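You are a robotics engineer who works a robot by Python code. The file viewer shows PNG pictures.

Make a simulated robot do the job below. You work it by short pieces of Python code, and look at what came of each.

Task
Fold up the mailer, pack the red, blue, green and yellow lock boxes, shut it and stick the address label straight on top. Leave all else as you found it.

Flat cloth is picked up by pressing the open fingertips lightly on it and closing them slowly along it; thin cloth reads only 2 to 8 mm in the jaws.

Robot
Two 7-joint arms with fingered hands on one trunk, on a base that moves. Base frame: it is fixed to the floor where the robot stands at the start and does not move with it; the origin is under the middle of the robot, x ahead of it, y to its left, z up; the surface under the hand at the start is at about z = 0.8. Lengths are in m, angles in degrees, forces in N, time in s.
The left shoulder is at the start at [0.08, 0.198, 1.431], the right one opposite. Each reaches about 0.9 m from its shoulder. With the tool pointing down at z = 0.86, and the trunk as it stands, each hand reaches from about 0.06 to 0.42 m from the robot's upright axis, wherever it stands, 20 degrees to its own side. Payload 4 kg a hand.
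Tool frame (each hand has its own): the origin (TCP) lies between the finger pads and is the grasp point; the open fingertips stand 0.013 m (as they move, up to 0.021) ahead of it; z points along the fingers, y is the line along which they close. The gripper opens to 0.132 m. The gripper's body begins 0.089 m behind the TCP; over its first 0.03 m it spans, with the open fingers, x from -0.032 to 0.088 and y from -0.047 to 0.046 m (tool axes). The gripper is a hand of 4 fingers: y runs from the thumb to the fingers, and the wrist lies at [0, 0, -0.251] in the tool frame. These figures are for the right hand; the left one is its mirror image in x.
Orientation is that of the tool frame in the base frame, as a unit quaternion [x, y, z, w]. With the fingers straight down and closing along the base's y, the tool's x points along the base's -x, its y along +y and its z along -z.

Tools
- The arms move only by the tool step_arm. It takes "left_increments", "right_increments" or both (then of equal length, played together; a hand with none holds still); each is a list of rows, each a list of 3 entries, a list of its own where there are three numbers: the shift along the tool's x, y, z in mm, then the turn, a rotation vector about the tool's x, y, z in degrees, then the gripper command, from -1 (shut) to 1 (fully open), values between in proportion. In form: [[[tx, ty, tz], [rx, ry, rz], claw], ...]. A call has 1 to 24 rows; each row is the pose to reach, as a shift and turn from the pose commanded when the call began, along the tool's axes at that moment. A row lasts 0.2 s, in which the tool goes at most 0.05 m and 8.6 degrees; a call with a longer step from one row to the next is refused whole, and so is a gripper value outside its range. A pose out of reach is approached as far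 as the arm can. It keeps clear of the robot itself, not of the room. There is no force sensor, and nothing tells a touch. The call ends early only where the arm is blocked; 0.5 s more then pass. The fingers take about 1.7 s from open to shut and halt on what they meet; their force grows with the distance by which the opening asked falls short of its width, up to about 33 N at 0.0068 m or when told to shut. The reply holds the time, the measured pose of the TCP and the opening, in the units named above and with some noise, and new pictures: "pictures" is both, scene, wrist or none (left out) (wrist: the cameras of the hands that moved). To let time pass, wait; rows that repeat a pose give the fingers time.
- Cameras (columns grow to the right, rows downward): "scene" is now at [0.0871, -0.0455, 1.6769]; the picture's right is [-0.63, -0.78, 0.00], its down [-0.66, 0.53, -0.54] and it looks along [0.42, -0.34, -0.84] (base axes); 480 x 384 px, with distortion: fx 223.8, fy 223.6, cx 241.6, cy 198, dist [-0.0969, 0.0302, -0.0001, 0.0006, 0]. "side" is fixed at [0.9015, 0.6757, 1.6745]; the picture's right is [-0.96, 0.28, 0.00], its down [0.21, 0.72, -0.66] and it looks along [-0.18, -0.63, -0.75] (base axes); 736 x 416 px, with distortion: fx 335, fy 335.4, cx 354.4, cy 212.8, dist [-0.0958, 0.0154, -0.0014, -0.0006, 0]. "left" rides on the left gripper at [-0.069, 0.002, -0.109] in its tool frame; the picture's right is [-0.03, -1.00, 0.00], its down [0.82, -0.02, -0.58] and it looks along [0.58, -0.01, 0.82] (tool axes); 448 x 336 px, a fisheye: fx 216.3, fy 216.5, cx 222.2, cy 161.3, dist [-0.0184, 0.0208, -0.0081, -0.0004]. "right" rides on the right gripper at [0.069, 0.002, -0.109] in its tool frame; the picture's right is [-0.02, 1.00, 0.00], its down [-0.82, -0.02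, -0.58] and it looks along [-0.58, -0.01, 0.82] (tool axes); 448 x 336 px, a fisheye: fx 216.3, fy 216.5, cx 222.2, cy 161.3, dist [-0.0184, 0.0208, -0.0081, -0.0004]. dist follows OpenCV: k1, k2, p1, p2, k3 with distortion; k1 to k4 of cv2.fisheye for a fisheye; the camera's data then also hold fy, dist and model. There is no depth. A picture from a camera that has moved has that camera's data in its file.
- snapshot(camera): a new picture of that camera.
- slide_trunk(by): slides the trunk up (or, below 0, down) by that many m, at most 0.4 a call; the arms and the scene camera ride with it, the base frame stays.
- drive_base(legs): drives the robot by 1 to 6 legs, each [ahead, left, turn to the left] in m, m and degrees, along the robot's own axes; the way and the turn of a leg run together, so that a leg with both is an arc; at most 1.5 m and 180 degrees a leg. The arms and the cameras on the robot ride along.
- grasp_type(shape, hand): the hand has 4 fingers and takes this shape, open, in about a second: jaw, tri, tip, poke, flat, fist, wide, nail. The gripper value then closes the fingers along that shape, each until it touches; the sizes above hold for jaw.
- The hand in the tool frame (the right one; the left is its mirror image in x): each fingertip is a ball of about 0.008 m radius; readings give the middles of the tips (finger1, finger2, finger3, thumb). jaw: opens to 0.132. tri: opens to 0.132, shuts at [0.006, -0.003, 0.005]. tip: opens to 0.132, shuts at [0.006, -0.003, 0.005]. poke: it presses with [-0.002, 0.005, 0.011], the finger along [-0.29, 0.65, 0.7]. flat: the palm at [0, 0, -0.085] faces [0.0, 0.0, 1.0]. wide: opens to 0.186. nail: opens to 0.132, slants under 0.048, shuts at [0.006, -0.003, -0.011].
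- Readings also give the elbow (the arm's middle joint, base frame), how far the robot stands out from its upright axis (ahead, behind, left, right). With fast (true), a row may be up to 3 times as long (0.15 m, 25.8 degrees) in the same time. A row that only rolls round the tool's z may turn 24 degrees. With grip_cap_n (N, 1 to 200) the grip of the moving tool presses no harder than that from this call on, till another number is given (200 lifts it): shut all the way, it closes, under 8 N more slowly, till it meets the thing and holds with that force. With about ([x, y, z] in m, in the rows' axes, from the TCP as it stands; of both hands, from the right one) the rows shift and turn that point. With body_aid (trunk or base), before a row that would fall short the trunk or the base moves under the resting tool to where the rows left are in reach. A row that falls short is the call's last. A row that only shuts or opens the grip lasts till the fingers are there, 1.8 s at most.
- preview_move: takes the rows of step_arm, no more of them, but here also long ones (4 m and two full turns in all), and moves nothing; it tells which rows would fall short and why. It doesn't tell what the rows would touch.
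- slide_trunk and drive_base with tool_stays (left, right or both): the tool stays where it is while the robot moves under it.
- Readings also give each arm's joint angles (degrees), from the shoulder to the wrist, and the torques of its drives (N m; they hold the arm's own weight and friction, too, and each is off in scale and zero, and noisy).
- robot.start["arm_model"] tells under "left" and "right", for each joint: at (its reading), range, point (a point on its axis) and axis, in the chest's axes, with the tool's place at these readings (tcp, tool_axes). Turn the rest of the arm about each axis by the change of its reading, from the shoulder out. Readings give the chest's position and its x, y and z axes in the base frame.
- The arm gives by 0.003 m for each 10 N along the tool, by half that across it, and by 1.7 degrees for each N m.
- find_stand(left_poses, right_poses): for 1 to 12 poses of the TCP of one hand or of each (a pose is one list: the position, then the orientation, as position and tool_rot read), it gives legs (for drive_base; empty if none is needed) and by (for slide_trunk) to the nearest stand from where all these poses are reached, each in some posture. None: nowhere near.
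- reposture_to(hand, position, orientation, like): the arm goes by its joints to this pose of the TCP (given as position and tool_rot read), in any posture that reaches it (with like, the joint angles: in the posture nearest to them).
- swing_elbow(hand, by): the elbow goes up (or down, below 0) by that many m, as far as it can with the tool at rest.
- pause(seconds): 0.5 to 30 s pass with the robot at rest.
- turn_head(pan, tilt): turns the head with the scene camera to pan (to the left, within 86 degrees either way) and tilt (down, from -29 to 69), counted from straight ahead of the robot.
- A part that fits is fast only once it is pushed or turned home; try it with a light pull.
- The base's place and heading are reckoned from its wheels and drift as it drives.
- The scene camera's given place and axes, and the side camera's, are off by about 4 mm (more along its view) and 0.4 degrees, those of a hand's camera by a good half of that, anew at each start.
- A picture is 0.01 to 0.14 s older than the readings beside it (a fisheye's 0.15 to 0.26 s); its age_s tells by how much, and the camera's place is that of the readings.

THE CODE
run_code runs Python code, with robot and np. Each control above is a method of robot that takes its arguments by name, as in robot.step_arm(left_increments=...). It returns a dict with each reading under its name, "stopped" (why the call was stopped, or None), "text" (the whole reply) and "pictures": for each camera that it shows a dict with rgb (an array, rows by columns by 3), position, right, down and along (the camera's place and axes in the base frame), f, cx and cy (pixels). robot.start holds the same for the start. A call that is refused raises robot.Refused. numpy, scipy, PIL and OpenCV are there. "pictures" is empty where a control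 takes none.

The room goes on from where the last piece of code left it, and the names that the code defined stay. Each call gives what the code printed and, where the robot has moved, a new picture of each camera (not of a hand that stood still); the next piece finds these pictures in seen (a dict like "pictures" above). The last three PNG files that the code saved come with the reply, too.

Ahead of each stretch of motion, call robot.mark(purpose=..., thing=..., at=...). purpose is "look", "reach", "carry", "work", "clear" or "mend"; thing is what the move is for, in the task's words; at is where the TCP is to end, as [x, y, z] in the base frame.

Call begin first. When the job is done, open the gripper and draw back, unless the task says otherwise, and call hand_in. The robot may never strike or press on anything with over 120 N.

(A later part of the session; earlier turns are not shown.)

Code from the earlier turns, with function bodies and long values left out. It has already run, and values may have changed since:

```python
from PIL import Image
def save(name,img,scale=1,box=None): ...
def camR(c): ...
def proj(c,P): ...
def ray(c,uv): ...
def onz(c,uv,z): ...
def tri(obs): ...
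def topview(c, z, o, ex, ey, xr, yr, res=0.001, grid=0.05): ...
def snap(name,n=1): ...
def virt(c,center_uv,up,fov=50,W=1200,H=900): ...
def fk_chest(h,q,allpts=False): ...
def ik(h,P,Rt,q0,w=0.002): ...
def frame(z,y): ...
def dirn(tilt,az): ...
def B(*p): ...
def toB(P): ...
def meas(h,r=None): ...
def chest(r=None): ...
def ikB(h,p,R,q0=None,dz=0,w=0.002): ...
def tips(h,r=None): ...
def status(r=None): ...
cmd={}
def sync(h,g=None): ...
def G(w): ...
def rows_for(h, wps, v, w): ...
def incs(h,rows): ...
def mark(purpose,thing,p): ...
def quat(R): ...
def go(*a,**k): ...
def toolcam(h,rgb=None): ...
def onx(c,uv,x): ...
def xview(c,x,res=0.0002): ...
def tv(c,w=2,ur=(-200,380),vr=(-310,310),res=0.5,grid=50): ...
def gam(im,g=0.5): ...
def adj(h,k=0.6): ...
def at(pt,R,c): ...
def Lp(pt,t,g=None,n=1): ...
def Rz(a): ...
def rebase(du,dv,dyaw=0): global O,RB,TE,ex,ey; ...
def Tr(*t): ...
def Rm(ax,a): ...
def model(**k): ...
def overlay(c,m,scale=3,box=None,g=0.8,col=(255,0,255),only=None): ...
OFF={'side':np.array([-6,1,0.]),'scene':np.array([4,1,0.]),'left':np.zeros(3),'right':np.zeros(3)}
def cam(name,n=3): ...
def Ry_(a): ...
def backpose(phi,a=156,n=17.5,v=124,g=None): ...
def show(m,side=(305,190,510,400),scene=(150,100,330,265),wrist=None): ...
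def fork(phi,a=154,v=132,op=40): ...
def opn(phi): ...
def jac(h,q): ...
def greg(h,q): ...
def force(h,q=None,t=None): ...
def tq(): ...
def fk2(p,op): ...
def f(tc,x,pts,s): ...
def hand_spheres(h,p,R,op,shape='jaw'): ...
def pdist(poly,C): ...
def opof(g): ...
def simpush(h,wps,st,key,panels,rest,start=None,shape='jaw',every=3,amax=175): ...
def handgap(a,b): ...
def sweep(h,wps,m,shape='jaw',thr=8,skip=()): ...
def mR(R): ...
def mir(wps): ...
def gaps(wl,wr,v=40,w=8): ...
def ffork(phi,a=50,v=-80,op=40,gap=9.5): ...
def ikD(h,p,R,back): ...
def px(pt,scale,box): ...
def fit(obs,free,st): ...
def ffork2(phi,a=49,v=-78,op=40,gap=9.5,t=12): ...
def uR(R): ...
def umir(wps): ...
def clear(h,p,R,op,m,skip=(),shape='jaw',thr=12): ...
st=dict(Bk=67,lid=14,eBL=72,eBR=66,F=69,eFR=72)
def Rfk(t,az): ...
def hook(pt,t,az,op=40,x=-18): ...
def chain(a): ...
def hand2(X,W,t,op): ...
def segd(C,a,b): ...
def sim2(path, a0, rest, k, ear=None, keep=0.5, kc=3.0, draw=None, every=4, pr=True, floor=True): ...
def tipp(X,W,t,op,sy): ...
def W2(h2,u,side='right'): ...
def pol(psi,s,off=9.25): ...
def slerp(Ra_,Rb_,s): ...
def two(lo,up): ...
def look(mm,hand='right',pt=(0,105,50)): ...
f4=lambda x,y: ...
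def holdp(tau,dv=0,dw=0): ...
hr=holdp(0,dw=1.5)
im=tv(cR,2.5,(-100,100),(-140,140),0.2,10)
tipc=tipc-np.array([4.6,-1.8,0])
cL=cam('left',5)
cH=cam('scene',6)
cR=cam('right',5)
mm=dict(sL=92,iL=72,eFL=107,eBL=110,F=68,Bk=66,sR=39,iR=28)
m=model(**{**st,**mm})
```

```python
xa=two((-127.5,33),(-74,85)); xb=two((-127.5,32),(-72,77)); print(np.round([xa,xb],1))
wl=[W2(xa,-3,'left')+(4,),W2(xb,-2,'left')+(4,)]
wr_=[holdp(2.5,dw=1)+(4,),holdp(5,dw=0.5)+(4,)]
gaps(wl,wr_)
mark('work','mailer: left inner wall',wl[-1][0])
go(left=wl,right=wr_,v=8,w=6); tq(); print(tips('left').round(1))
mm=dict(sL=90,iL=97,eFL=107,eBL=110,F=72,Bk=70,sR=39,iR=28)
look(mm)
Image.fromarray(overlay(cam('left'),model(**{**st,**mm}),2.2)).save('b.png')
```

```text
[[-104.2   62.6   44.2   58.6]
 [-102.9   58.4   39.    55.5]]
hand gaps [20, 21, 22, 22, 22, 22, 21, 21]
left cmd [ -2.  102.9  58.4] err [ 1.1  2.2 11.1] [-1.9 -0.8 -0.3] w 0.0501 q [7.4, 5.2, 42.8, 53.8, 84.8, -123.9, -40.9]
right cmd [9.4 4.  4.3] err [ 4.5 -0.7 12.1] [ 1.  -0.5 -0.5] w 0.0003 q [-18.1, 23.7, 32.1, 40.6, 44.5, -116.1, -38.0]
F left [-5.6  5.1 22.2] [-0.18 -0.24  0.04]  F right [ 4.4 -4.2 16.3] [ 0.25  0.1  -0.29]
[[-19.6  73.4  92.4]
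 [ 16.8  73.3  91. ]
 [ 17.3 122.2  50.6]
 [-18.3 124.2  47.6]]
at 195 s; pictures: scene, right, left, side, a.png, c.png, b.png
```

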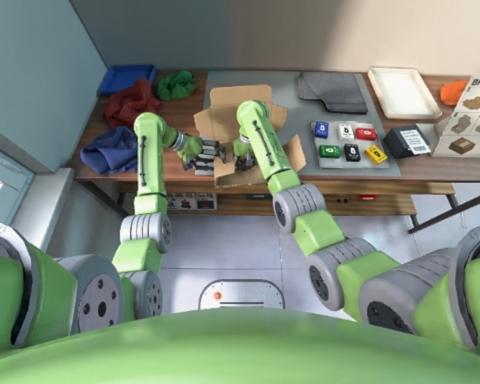

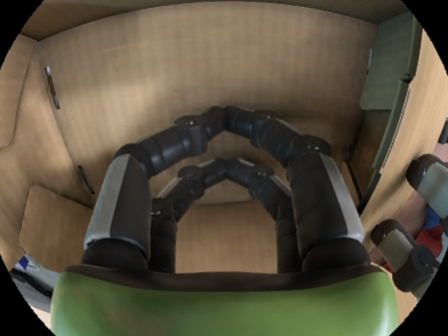

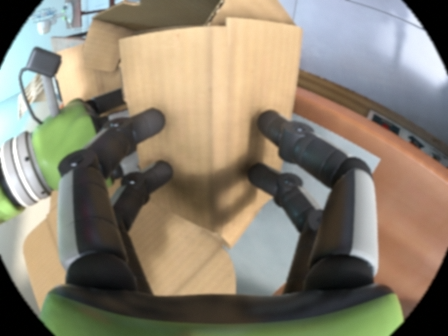

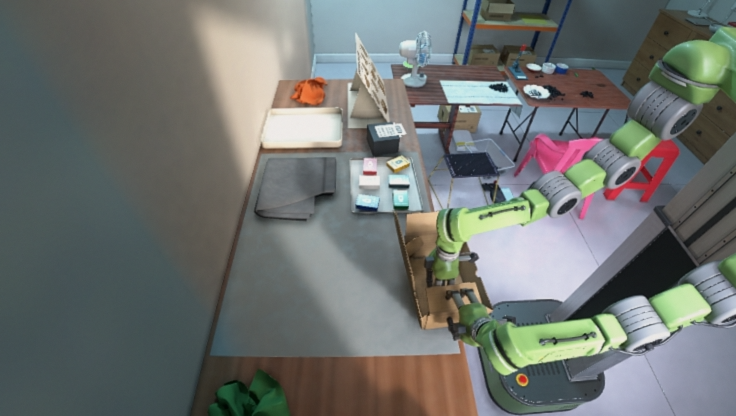

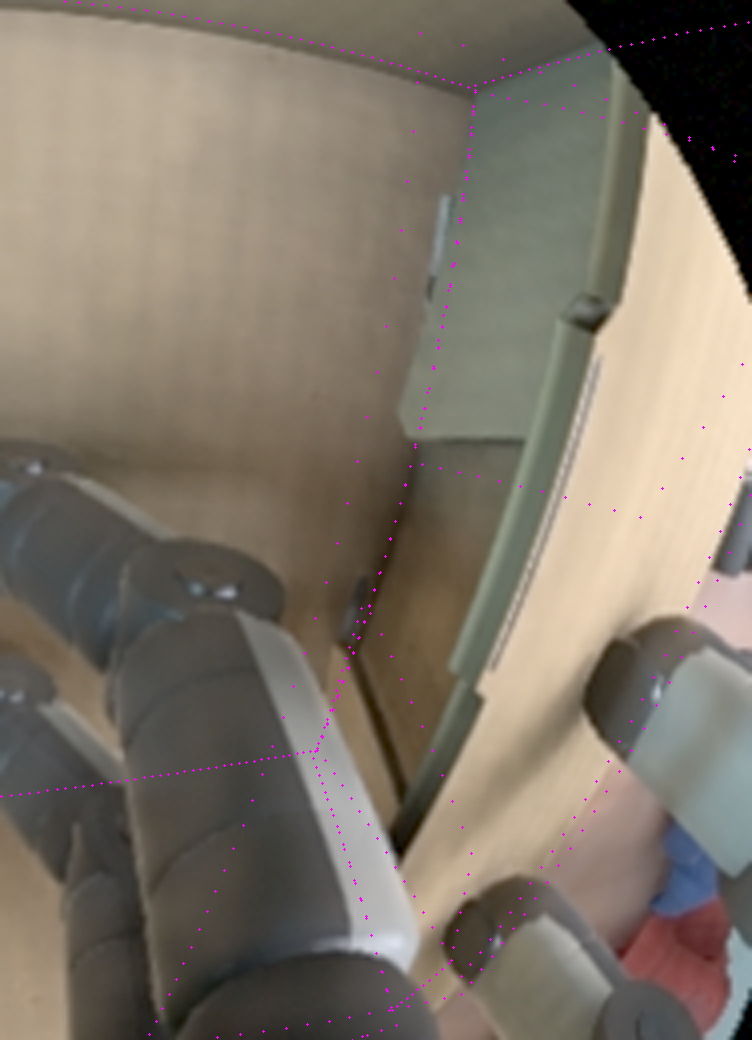

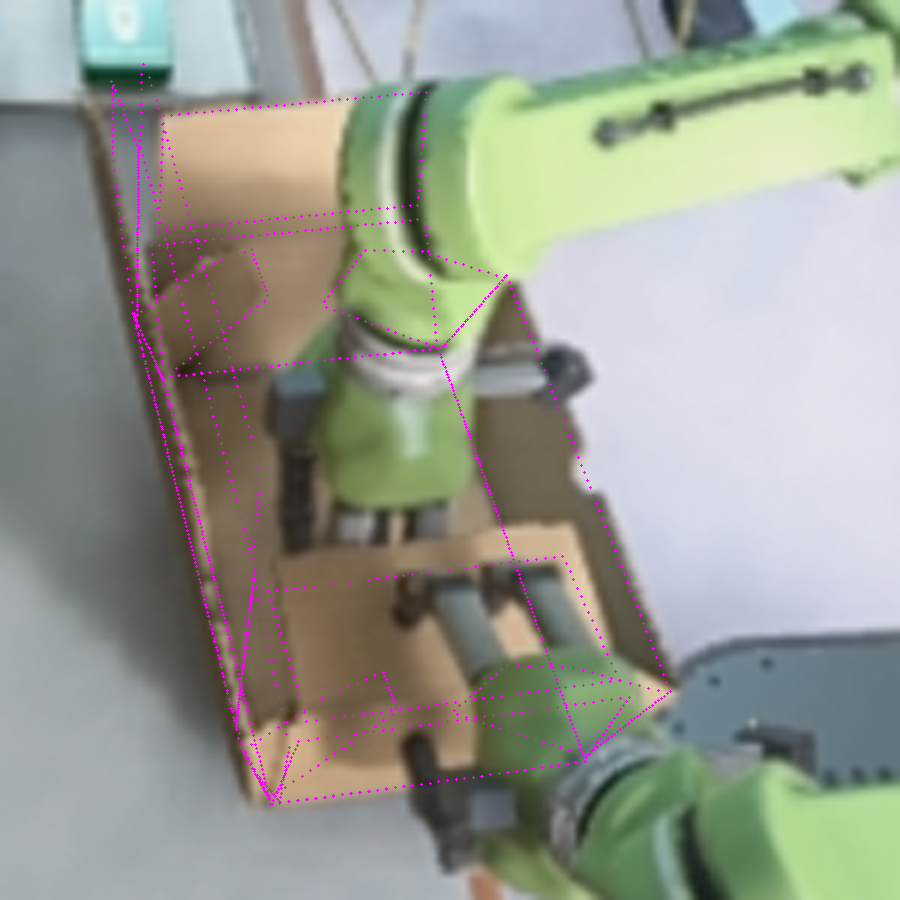

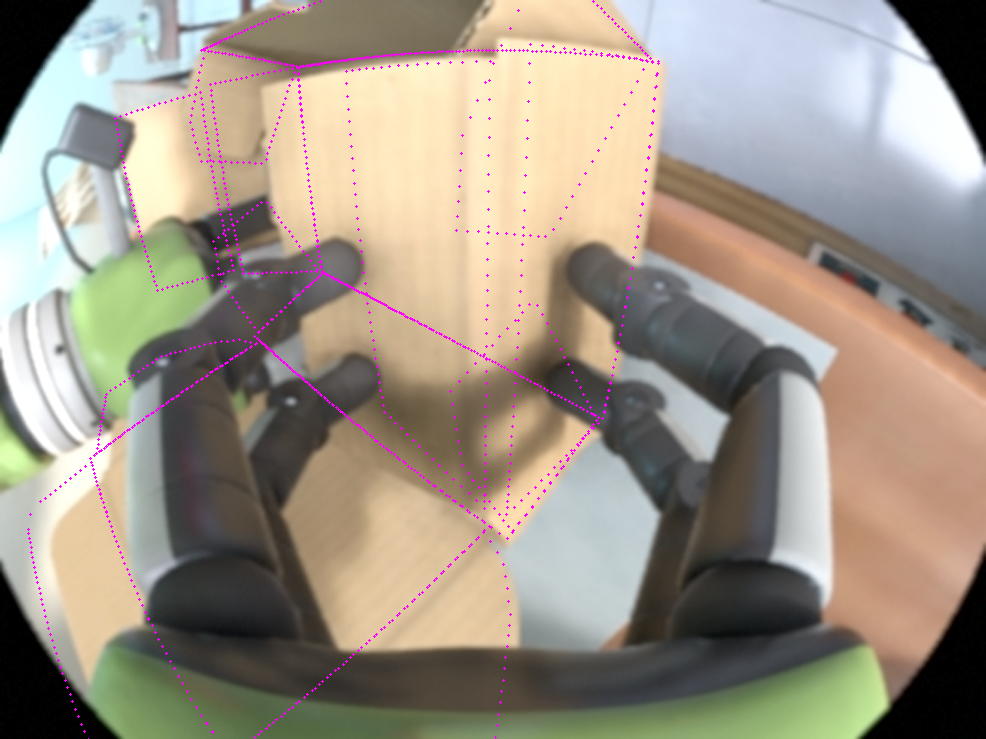

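```python
xa=two((-129,35),(-73,81)); print(np.round(xa,1))
wl=[W2(xa,-2,'left')+(4,)]
wr_=[holdp(16)+(4,)]
mark('mend','mailer: left inner wall',wl[-1][0])
go(left=wl,right=wr_,v=8,w=6); tq(); print(tips('left').round(1))
mm=dict(sL=92,iL=88,eFL=110,eBL=114,F=72,Bk=70,sR=39,iR=28)
look(mm)
Image.fromarray(overlay(cam('left'),model(**{**st,**mm}),2.2)).save('b.png')
```

```text
[-104.2   61.9   39.4   56.5]
left cmd [ -2.  104.2  61.9] err [2.7 2.4 5.3] [-1.3 -0.4 -0.1] w 0.0568 q [7.4, 5.3, 42.7, 53.6, 84.5, -123.9, -40.8]
right cmd [9.4 1.2 5.1] err [ 3.5 -0.5 10.1] [-0.1 -0.8 -0.2] w 0.0003 q [-13.1, 20.6, 33.5, 42.5, 53.6, -114.6, -43.2]
F left [-1.1  5.  12.8] [-0.17  0.01  0.03]  F right [-0.2 -4.9 18. ] [-0.07 -0.06  0.08]
[[-16.3  74.8  88.2]
 [ 18.1  75.2  87.9]
 [ 19.3 131.1  38.5]
 [-16.9 130.4  39.8]]
at 196 s; pictures: scene, right, left, side, a.png, c.png, b.png
```

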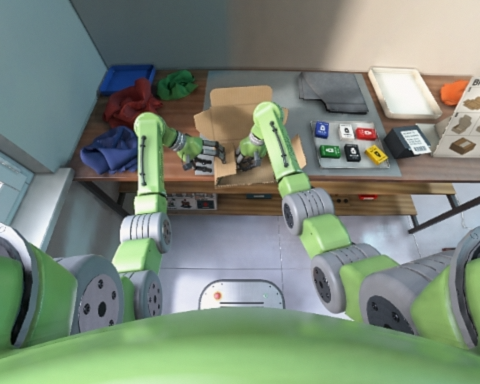

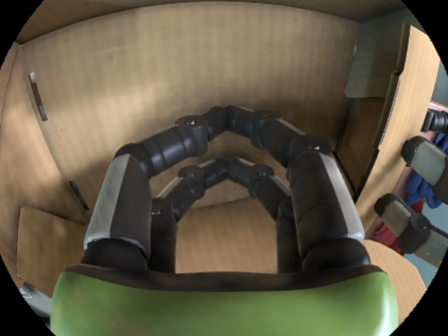

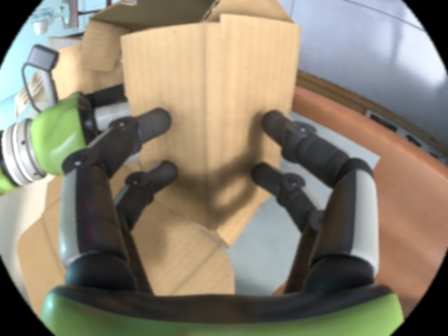

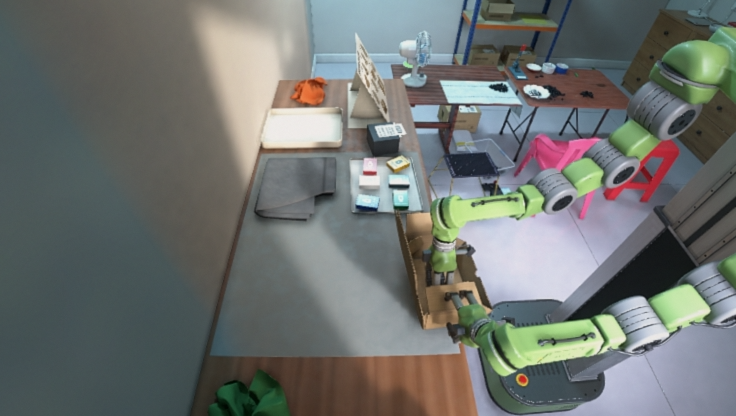

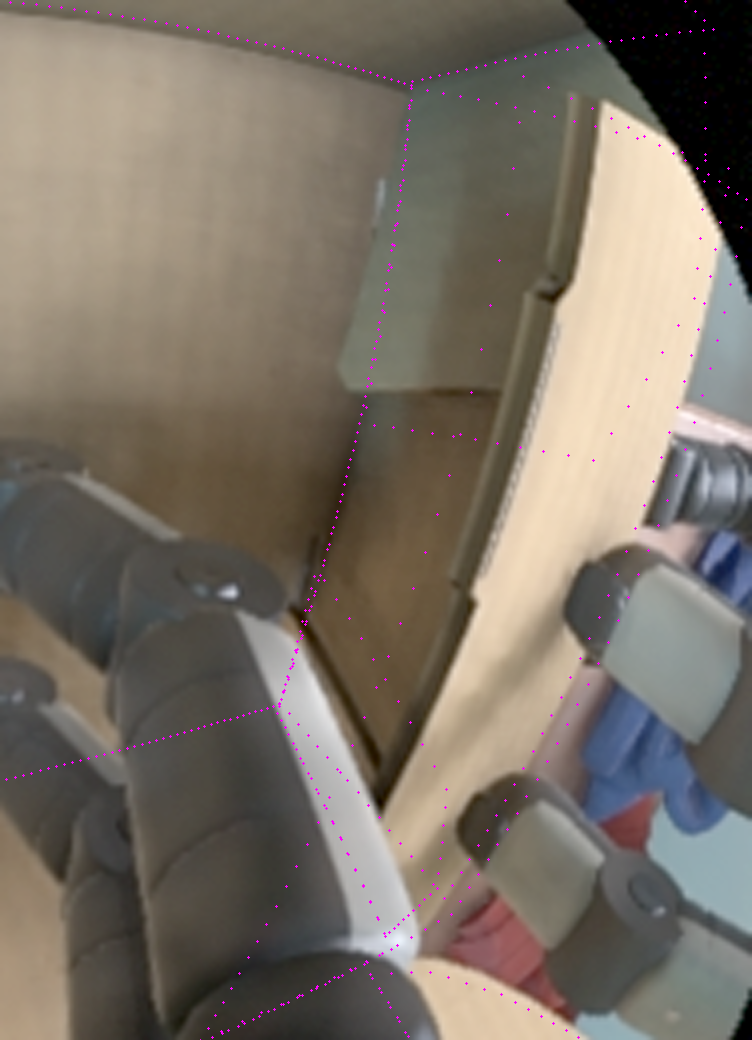

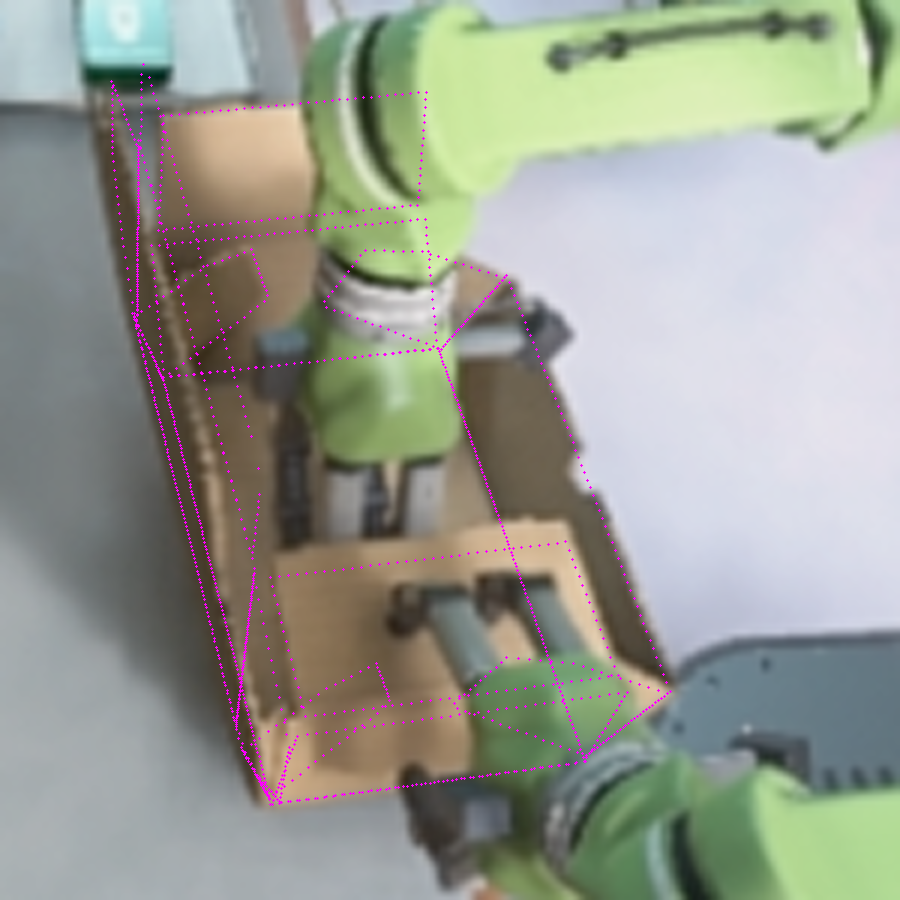

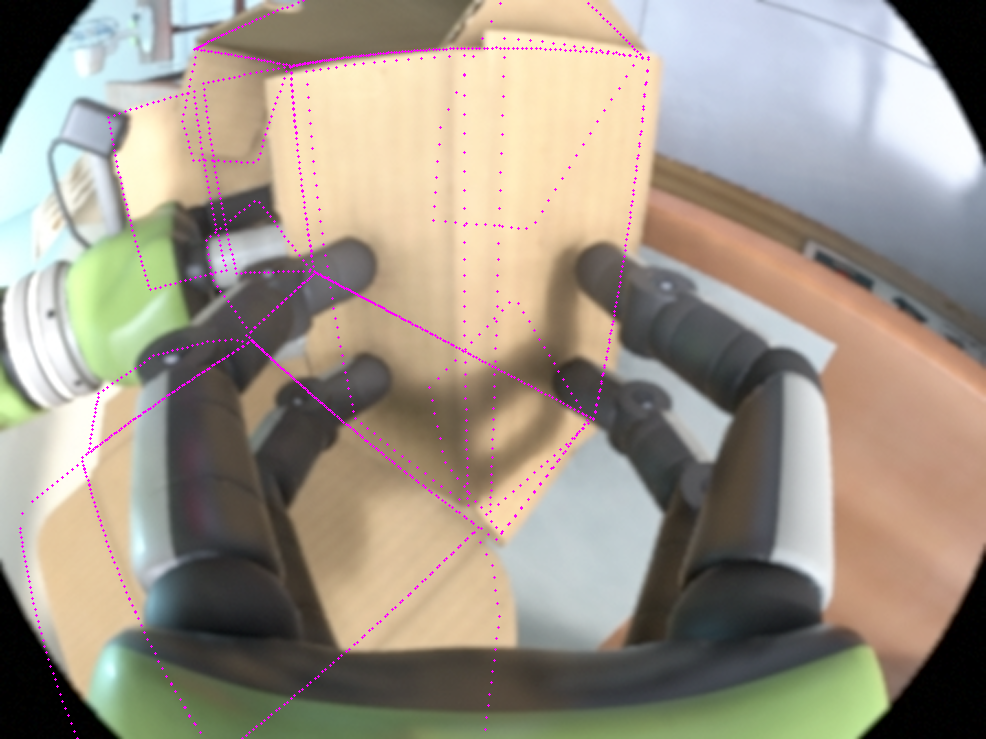

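```python
c0=cam('right',5); s0=cam('side',5)
last=robot.pause(seconds=2.5); tq(); print(tips('left').round(1))
c1=cam('right',5); s1=cam('side',5)
Image.fromarray(np.hstack([overlay(c,{},4,(310,0,448,240),g=0.55) for c in (c0,c1)])).save('a.png')
Image.fromarray(np.hstack([overlay(c,{},6,(385,200,505,340)) for c in (s0,s1)])).save('b.png')
```

```text
F left [-1.1  4.8 13.8] [-0.3  -0.18  0.1 ]  F right [ 0.8 -3.8 17.4] [-0.05 -0.04  0.03]
[[-16.9  76.8  89.3]
 [ 18.8  76.7  88.9]
 [ 19.5 130.8  41.4]
 [-16.5 131.7  40.8]]
at 198 s; pictures: scene, side, a.png, b.png
```

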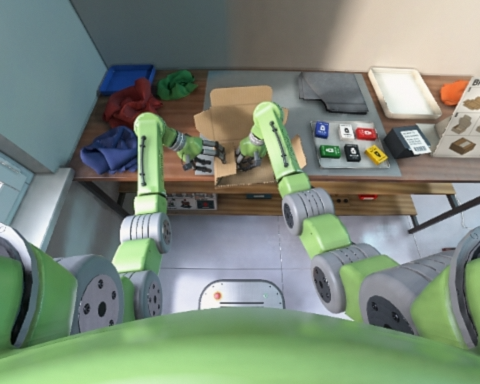

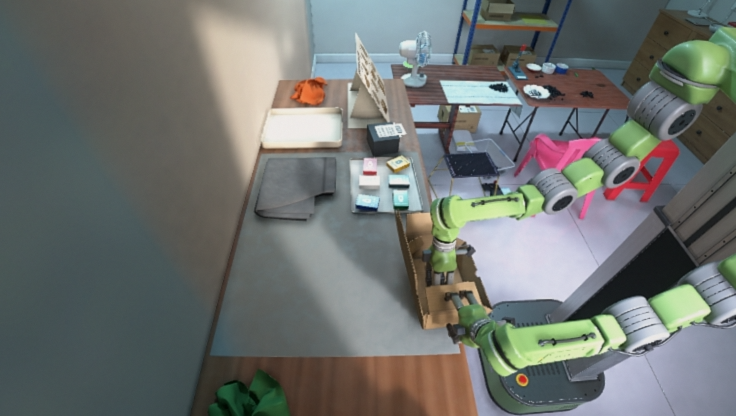

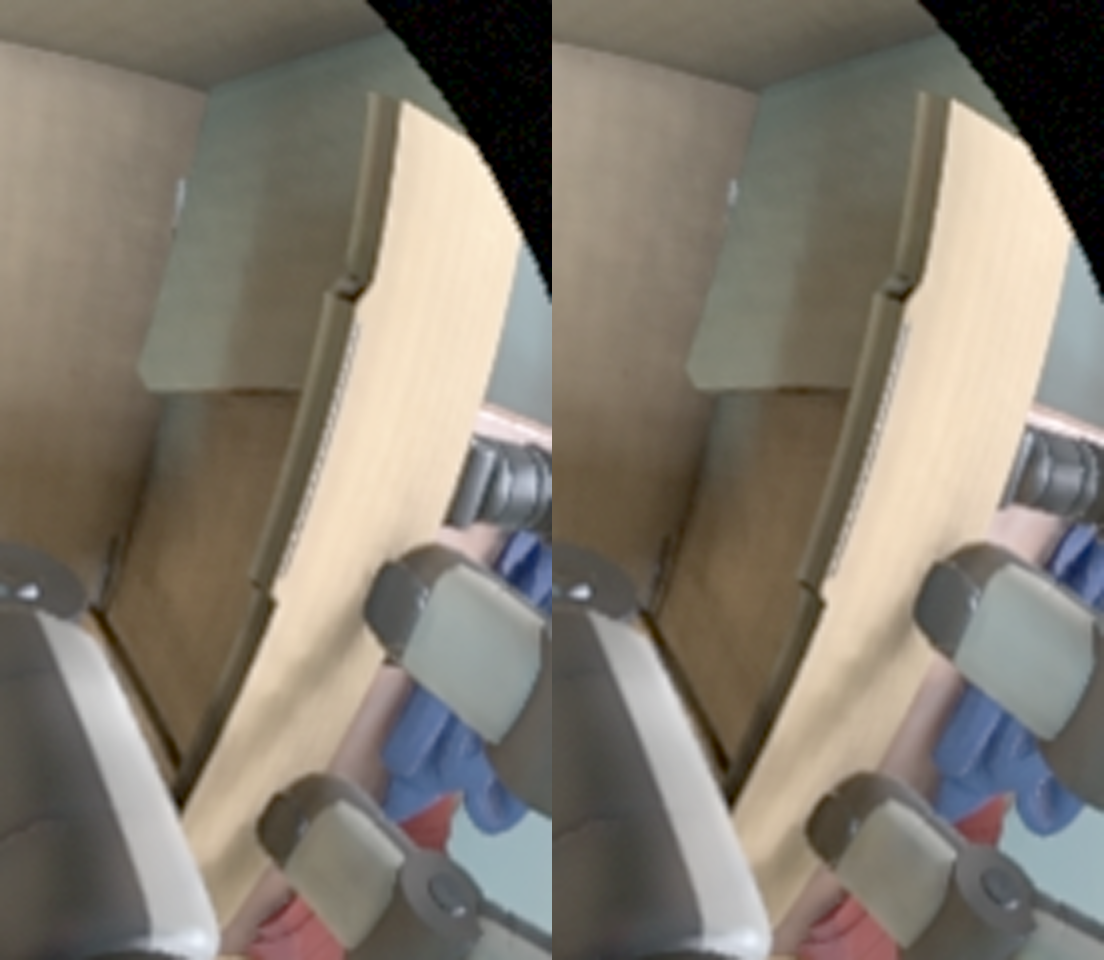

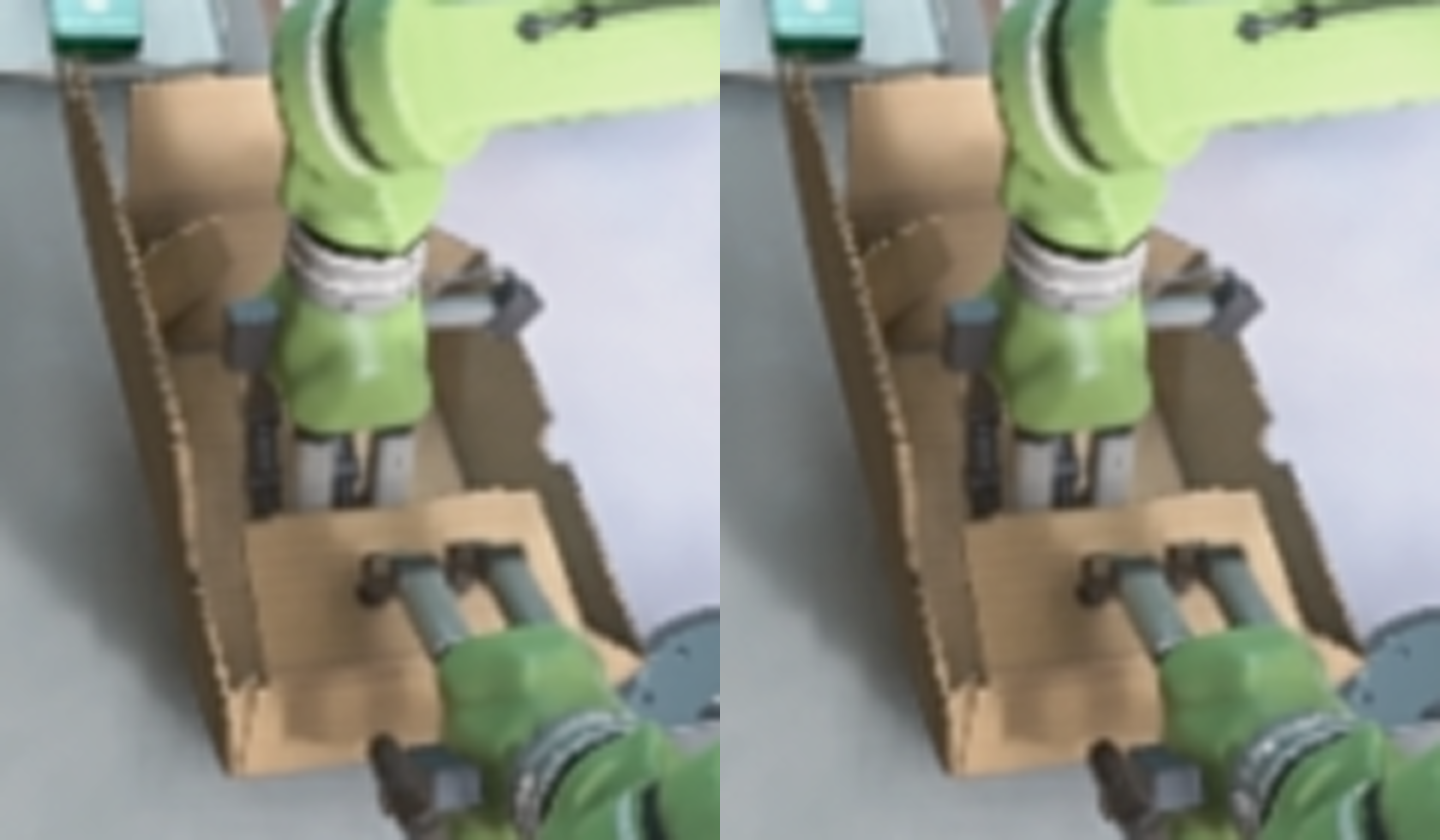

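```python
def Rx_(t,pu): 
    z=np.array([np.tan(np.radians(pu)),np.tan(np.radians(t)),-1.]); return frame(z,(0,np.cos(np.radians(t)),np.sin(np.radians(t))))
RX=Rx_(-8,4)
st.update(sR=39,iR=28,F=70,Bk=68.5,sL=95,iL=82,eFL=119,eBL=121,eFR=70,eBR=66)
wx=[((9,-3,50),holdp(14)[1],-1,2),((3,-45,112),Rx_(3,2),G(20),2),((0,-132,108),RX,G(28),3)]
sweep('right',wx,model(**st),thr=8); gaps(None,wx)
r=go(right=wx+[((0,-135,48),RX,G(28)),((0,-104,21),RX,-1)],preview=True)
if 'every row is in reach' in r['text']:
    mark('reach','mailer: right ears',wx[-1][0])
    go(right=wx); tq()
    m=model(**st)
    Image.fromarray(overlay(cam('right',5),m,2.8,g=0.65,only=('eFR','eBR','sR','iR','base','front','back'))).save('a.png')
    Image.fromarray(overlay(cam('side',4),m,6,(380,195,530,345))).save('c.png')
```

```text
right [ 9.  0. 14.] {'base': (-4, 'f+1-1_0'), 'iL': (4, 'f-1+1_2'), 'table': (-1, 'f+1-1_0')}
right [ 9. -0. 23.] {'base': (5, 'f+1-1_0'), 'iL': (1, 'f-1+1_2')}
right [ 9. -1. 32.] {'iL': (2, 'f-1+1_2')}
right [ 9. -2. 41.] {'iL': (4, 'f-1+1_1')}
right [ 9. -3. 50.] {'iL': (7, 'f-1+1_1')}
hand gaps [30, 32, 49, 71, 94, 116, 139]
11 rows; every row is in reach
right fingertips at the last pose, as now bent (base frame): [[0.493, 0.195, 0.815], [0.528, 0.19, 0.817], [0.527, 0.183, 0.819], [0.49, 0.188, 0.818]]
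right cmd [   0. -132.  108.] err [-1.   0.1  0.1] [ 0.2 -0.   0. ] w 0.0273 q [-10.1, 10.0, 52.8, 49.5, 45.2, -139.5, -35.3]
F left [-1.4  3.1 13.7] [-0.18 -0.04  0.05]  F right [ 0.2 -0.7 -0.4] [ 0.2  -0.1   0.05]
at 200 s; pictures: scene, right, side, a.png, c.png
```

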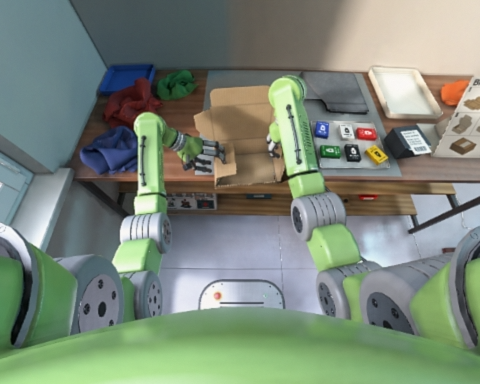

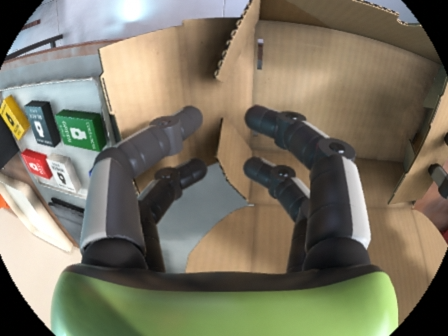

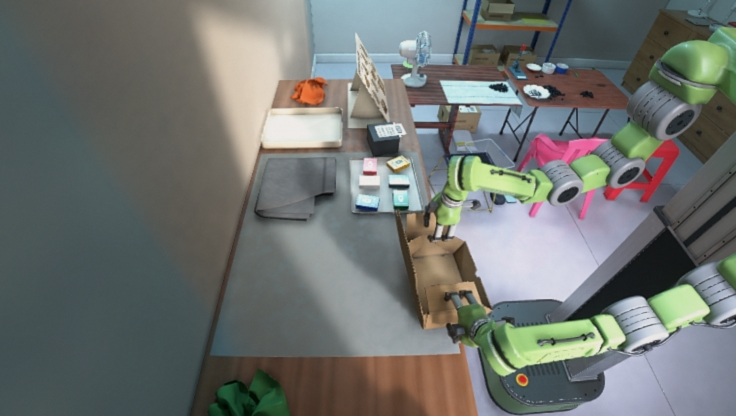

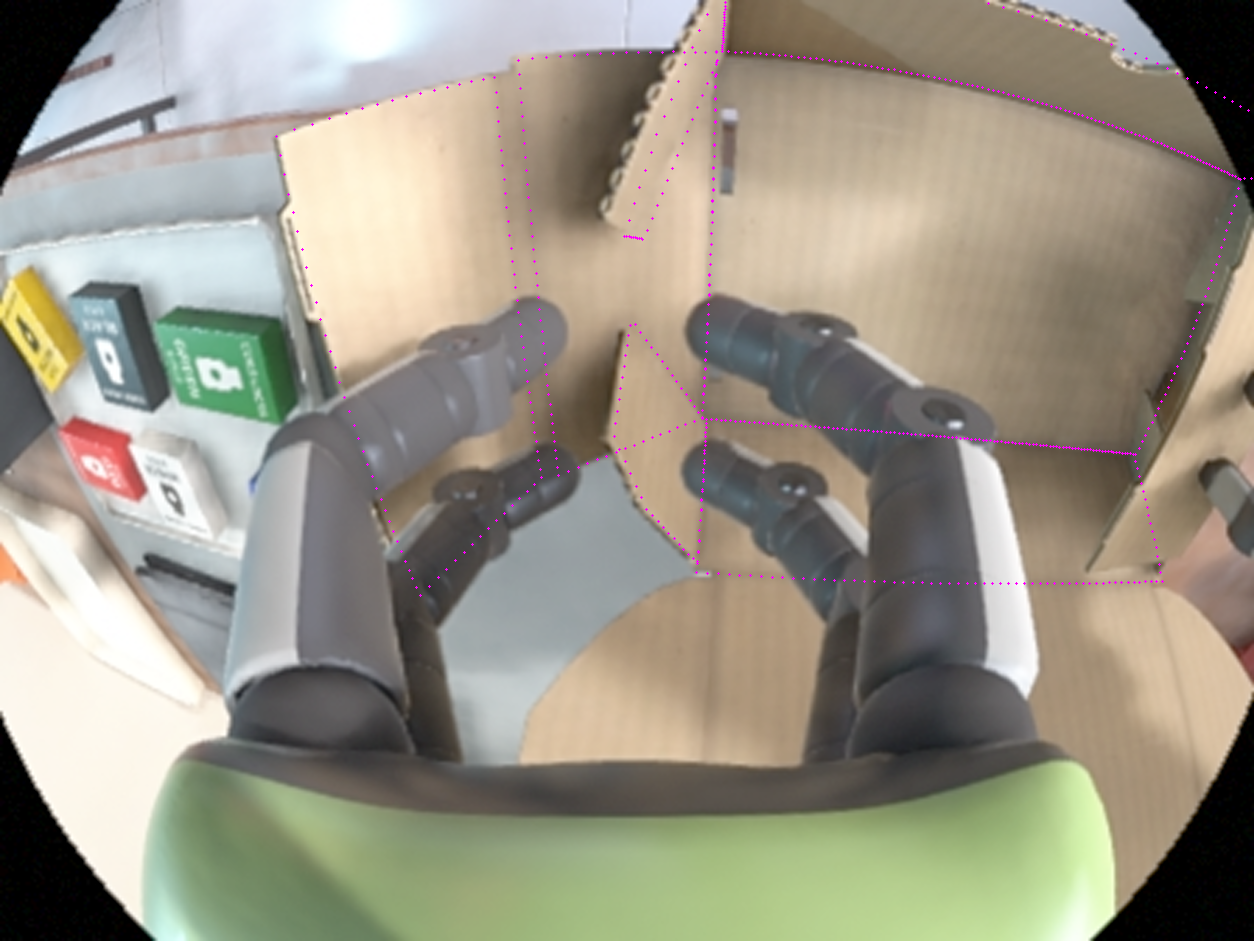

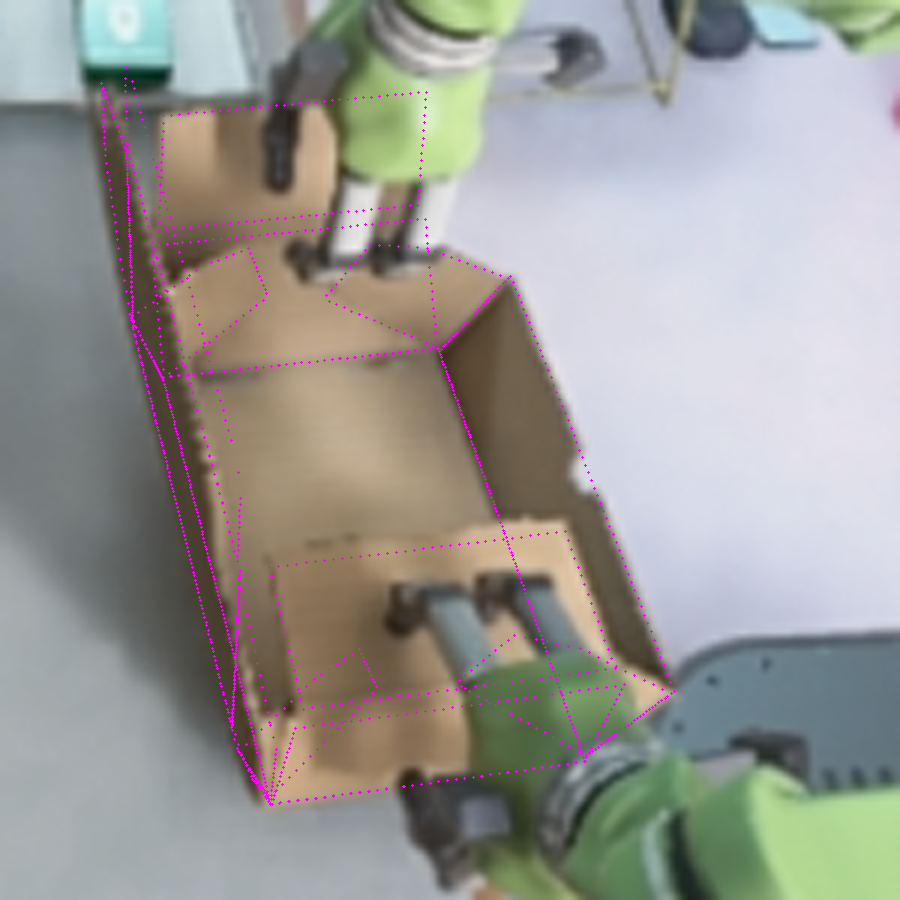

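```python
def otip(v,w,op,u=0.3): return (at((u,v,w),RX,(0,-(op/2+8),5)),RX,G(op))
wp_=[otip(-157,54,30)+(3,),otip(-153,41,30)+(2,),otip(-138,34,14)+(3,)]
pin=(at((0.3,-124,33),RX,(0,0,5)),RX,-1,3)
mark('reach','mailer: right ears',pin[0])
go(right=wp_+[pin],v=20,grip_cap_n=12); tq(); print(tips('right').round(1))
m=model(**{**st,'eFR':81,'eBR':81})
Image.fromarray(overlay(cam('right',5),m,2.8,g=0.6,only=('eFR','eBR','sR','base'))).save('a.png')
Image.fromarray(overlay(cam('side',4),m,6,(380,195,530,345))).save('c.png')
```

```text
right cmd [  -0.  -123.3   37.9] err [-0.5  0.4 -0.1] [ 0.2 -0.   0. ] w 0.0137 q [-11.3, 11.0, 42.2, 50.8, 35.8, -125.3, -42.5]
F left [-1.3  2.5 13.5] [-0.21  0.05  0.04]  F right [-1.3 -0.3  2.8] [ 0.   -0.08 -0.02]
[[ -18.6 -117.5   34.7]
 [  17.7 -116.4   37.3]
 [  17.2 -131.    38.1]
 [ -20.  -132.7   34.2]]
at 203 s; pictures: scene, right, side, a.png, c.png
```

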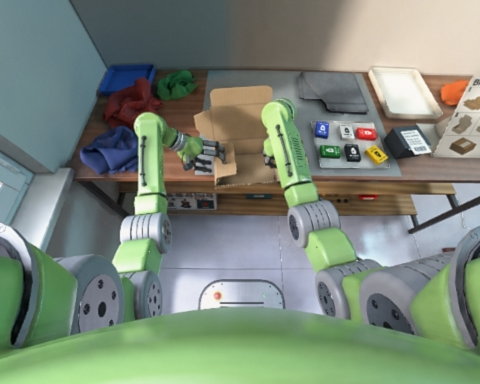

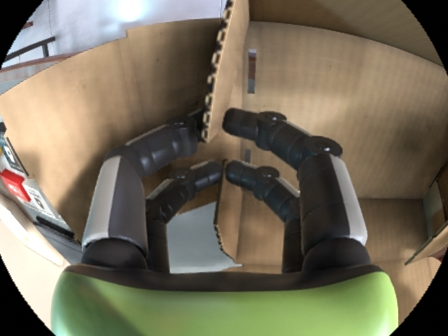

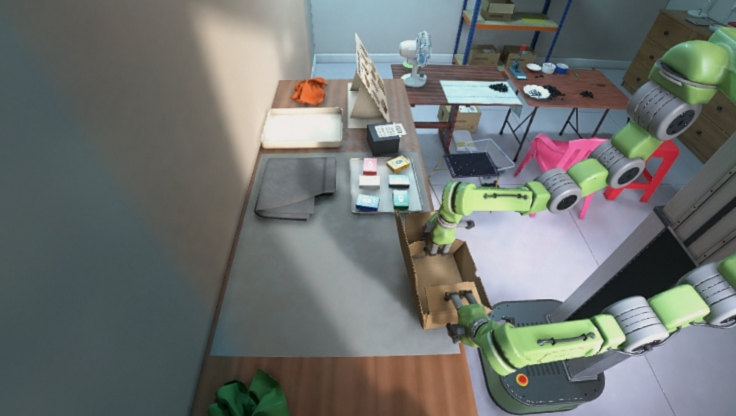

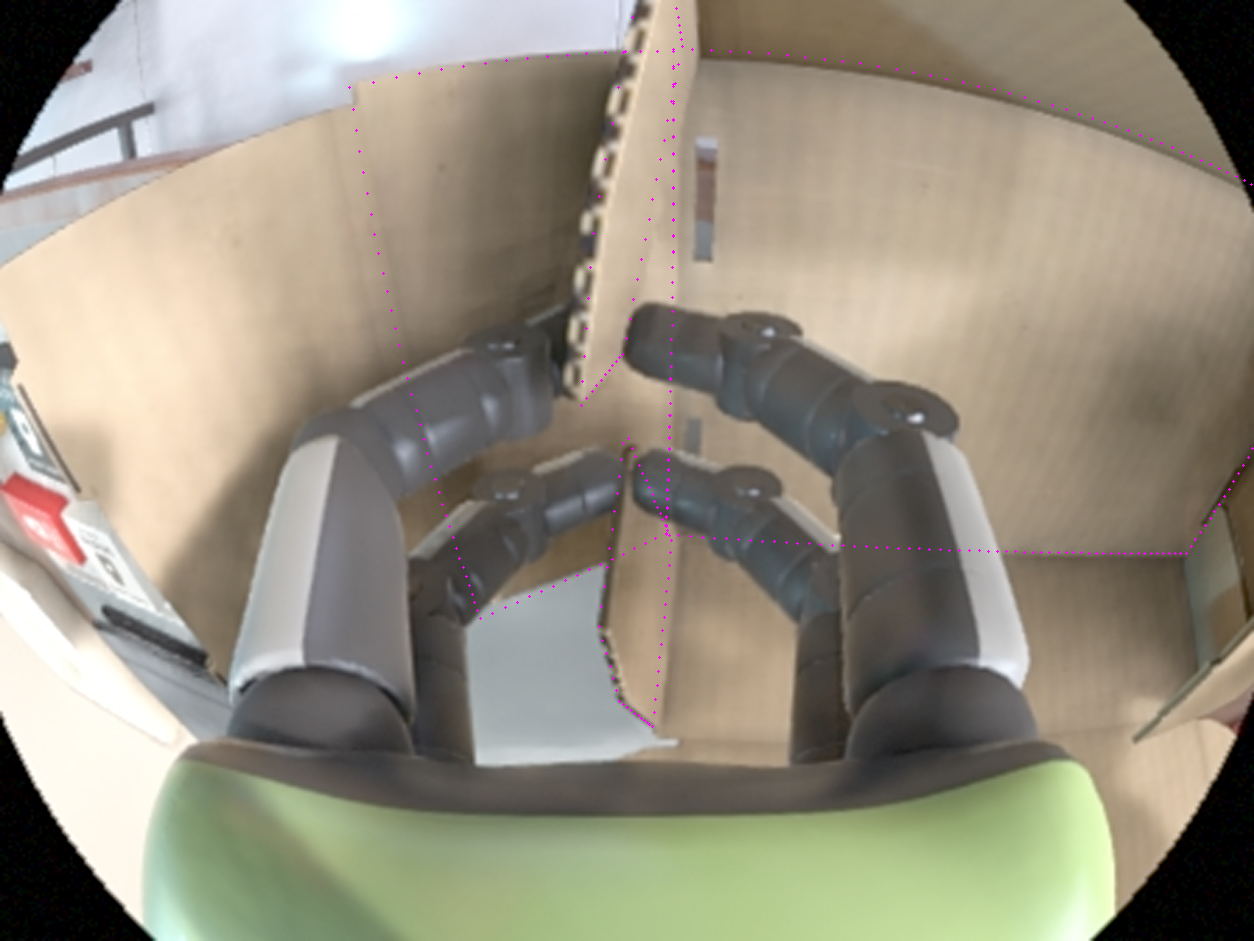

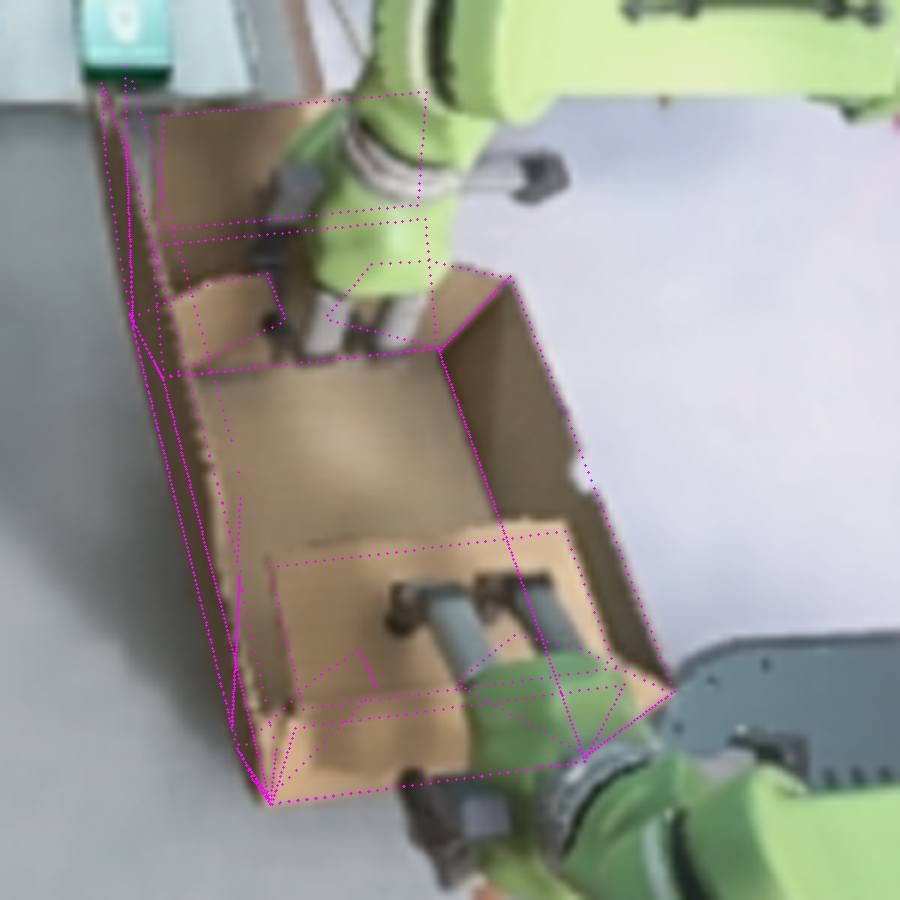

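```python
p0=cmd['right'][0].copy()
wd=[(p0+[0,8,-8],None,None,3),(p0+[0,16,-20],None,None,4)]
mark('work','mailer: front and back walls',wd[-1][0])
go(right=wd,v=5); tq(); print(tips('right').round(1)); print(tips('left').round(1))
mm=dict(eFR=96,eBR=96,F=85,Bk=84,sL=91,iL=97,eFL=95,eBL=95,lid=12)
m=model(**{**st,**mm})
Image.fromarray(overlay(cam('right',5),m,2.8,g=0.6)).save('a.png')
Image.fromarray(overlay(cam('left',4),m,2.2)).save('b.png')
Image.fromarray(overlay(cam('side',4),m,6,(380,195,530,345))).save('c.png')
```

```text
right cmd [  -0.  -107.3   17.9] err [1.  0.7 3.2] [ 0.  -0.1  0.1] w 0.0136 q [-13.2, 12.0, 39.7, 49.8, 33.5, -121.7, -42.4]
F left [1.1 1.2 3.9] [-0.25  0.05  0.  ]  F right [-3.4 -0.   9.1] [-0.03  0.03 -0.04]
[[ -17.6 -101.5   19.4]
 [  19.8 -100.    20.4]
 [  18.7 -114.6   21.5]
 [ -16.6 -116.4   17.8]]
[[-18.   77.1  78.5]
 [ 17.9  74.1  81.9]
 [ 18.2 129.   35.3]
 [-17.8 130.   35.1]]
at 205 s; pictures: scene, right, left, side, a.png, b.png, c.png
```

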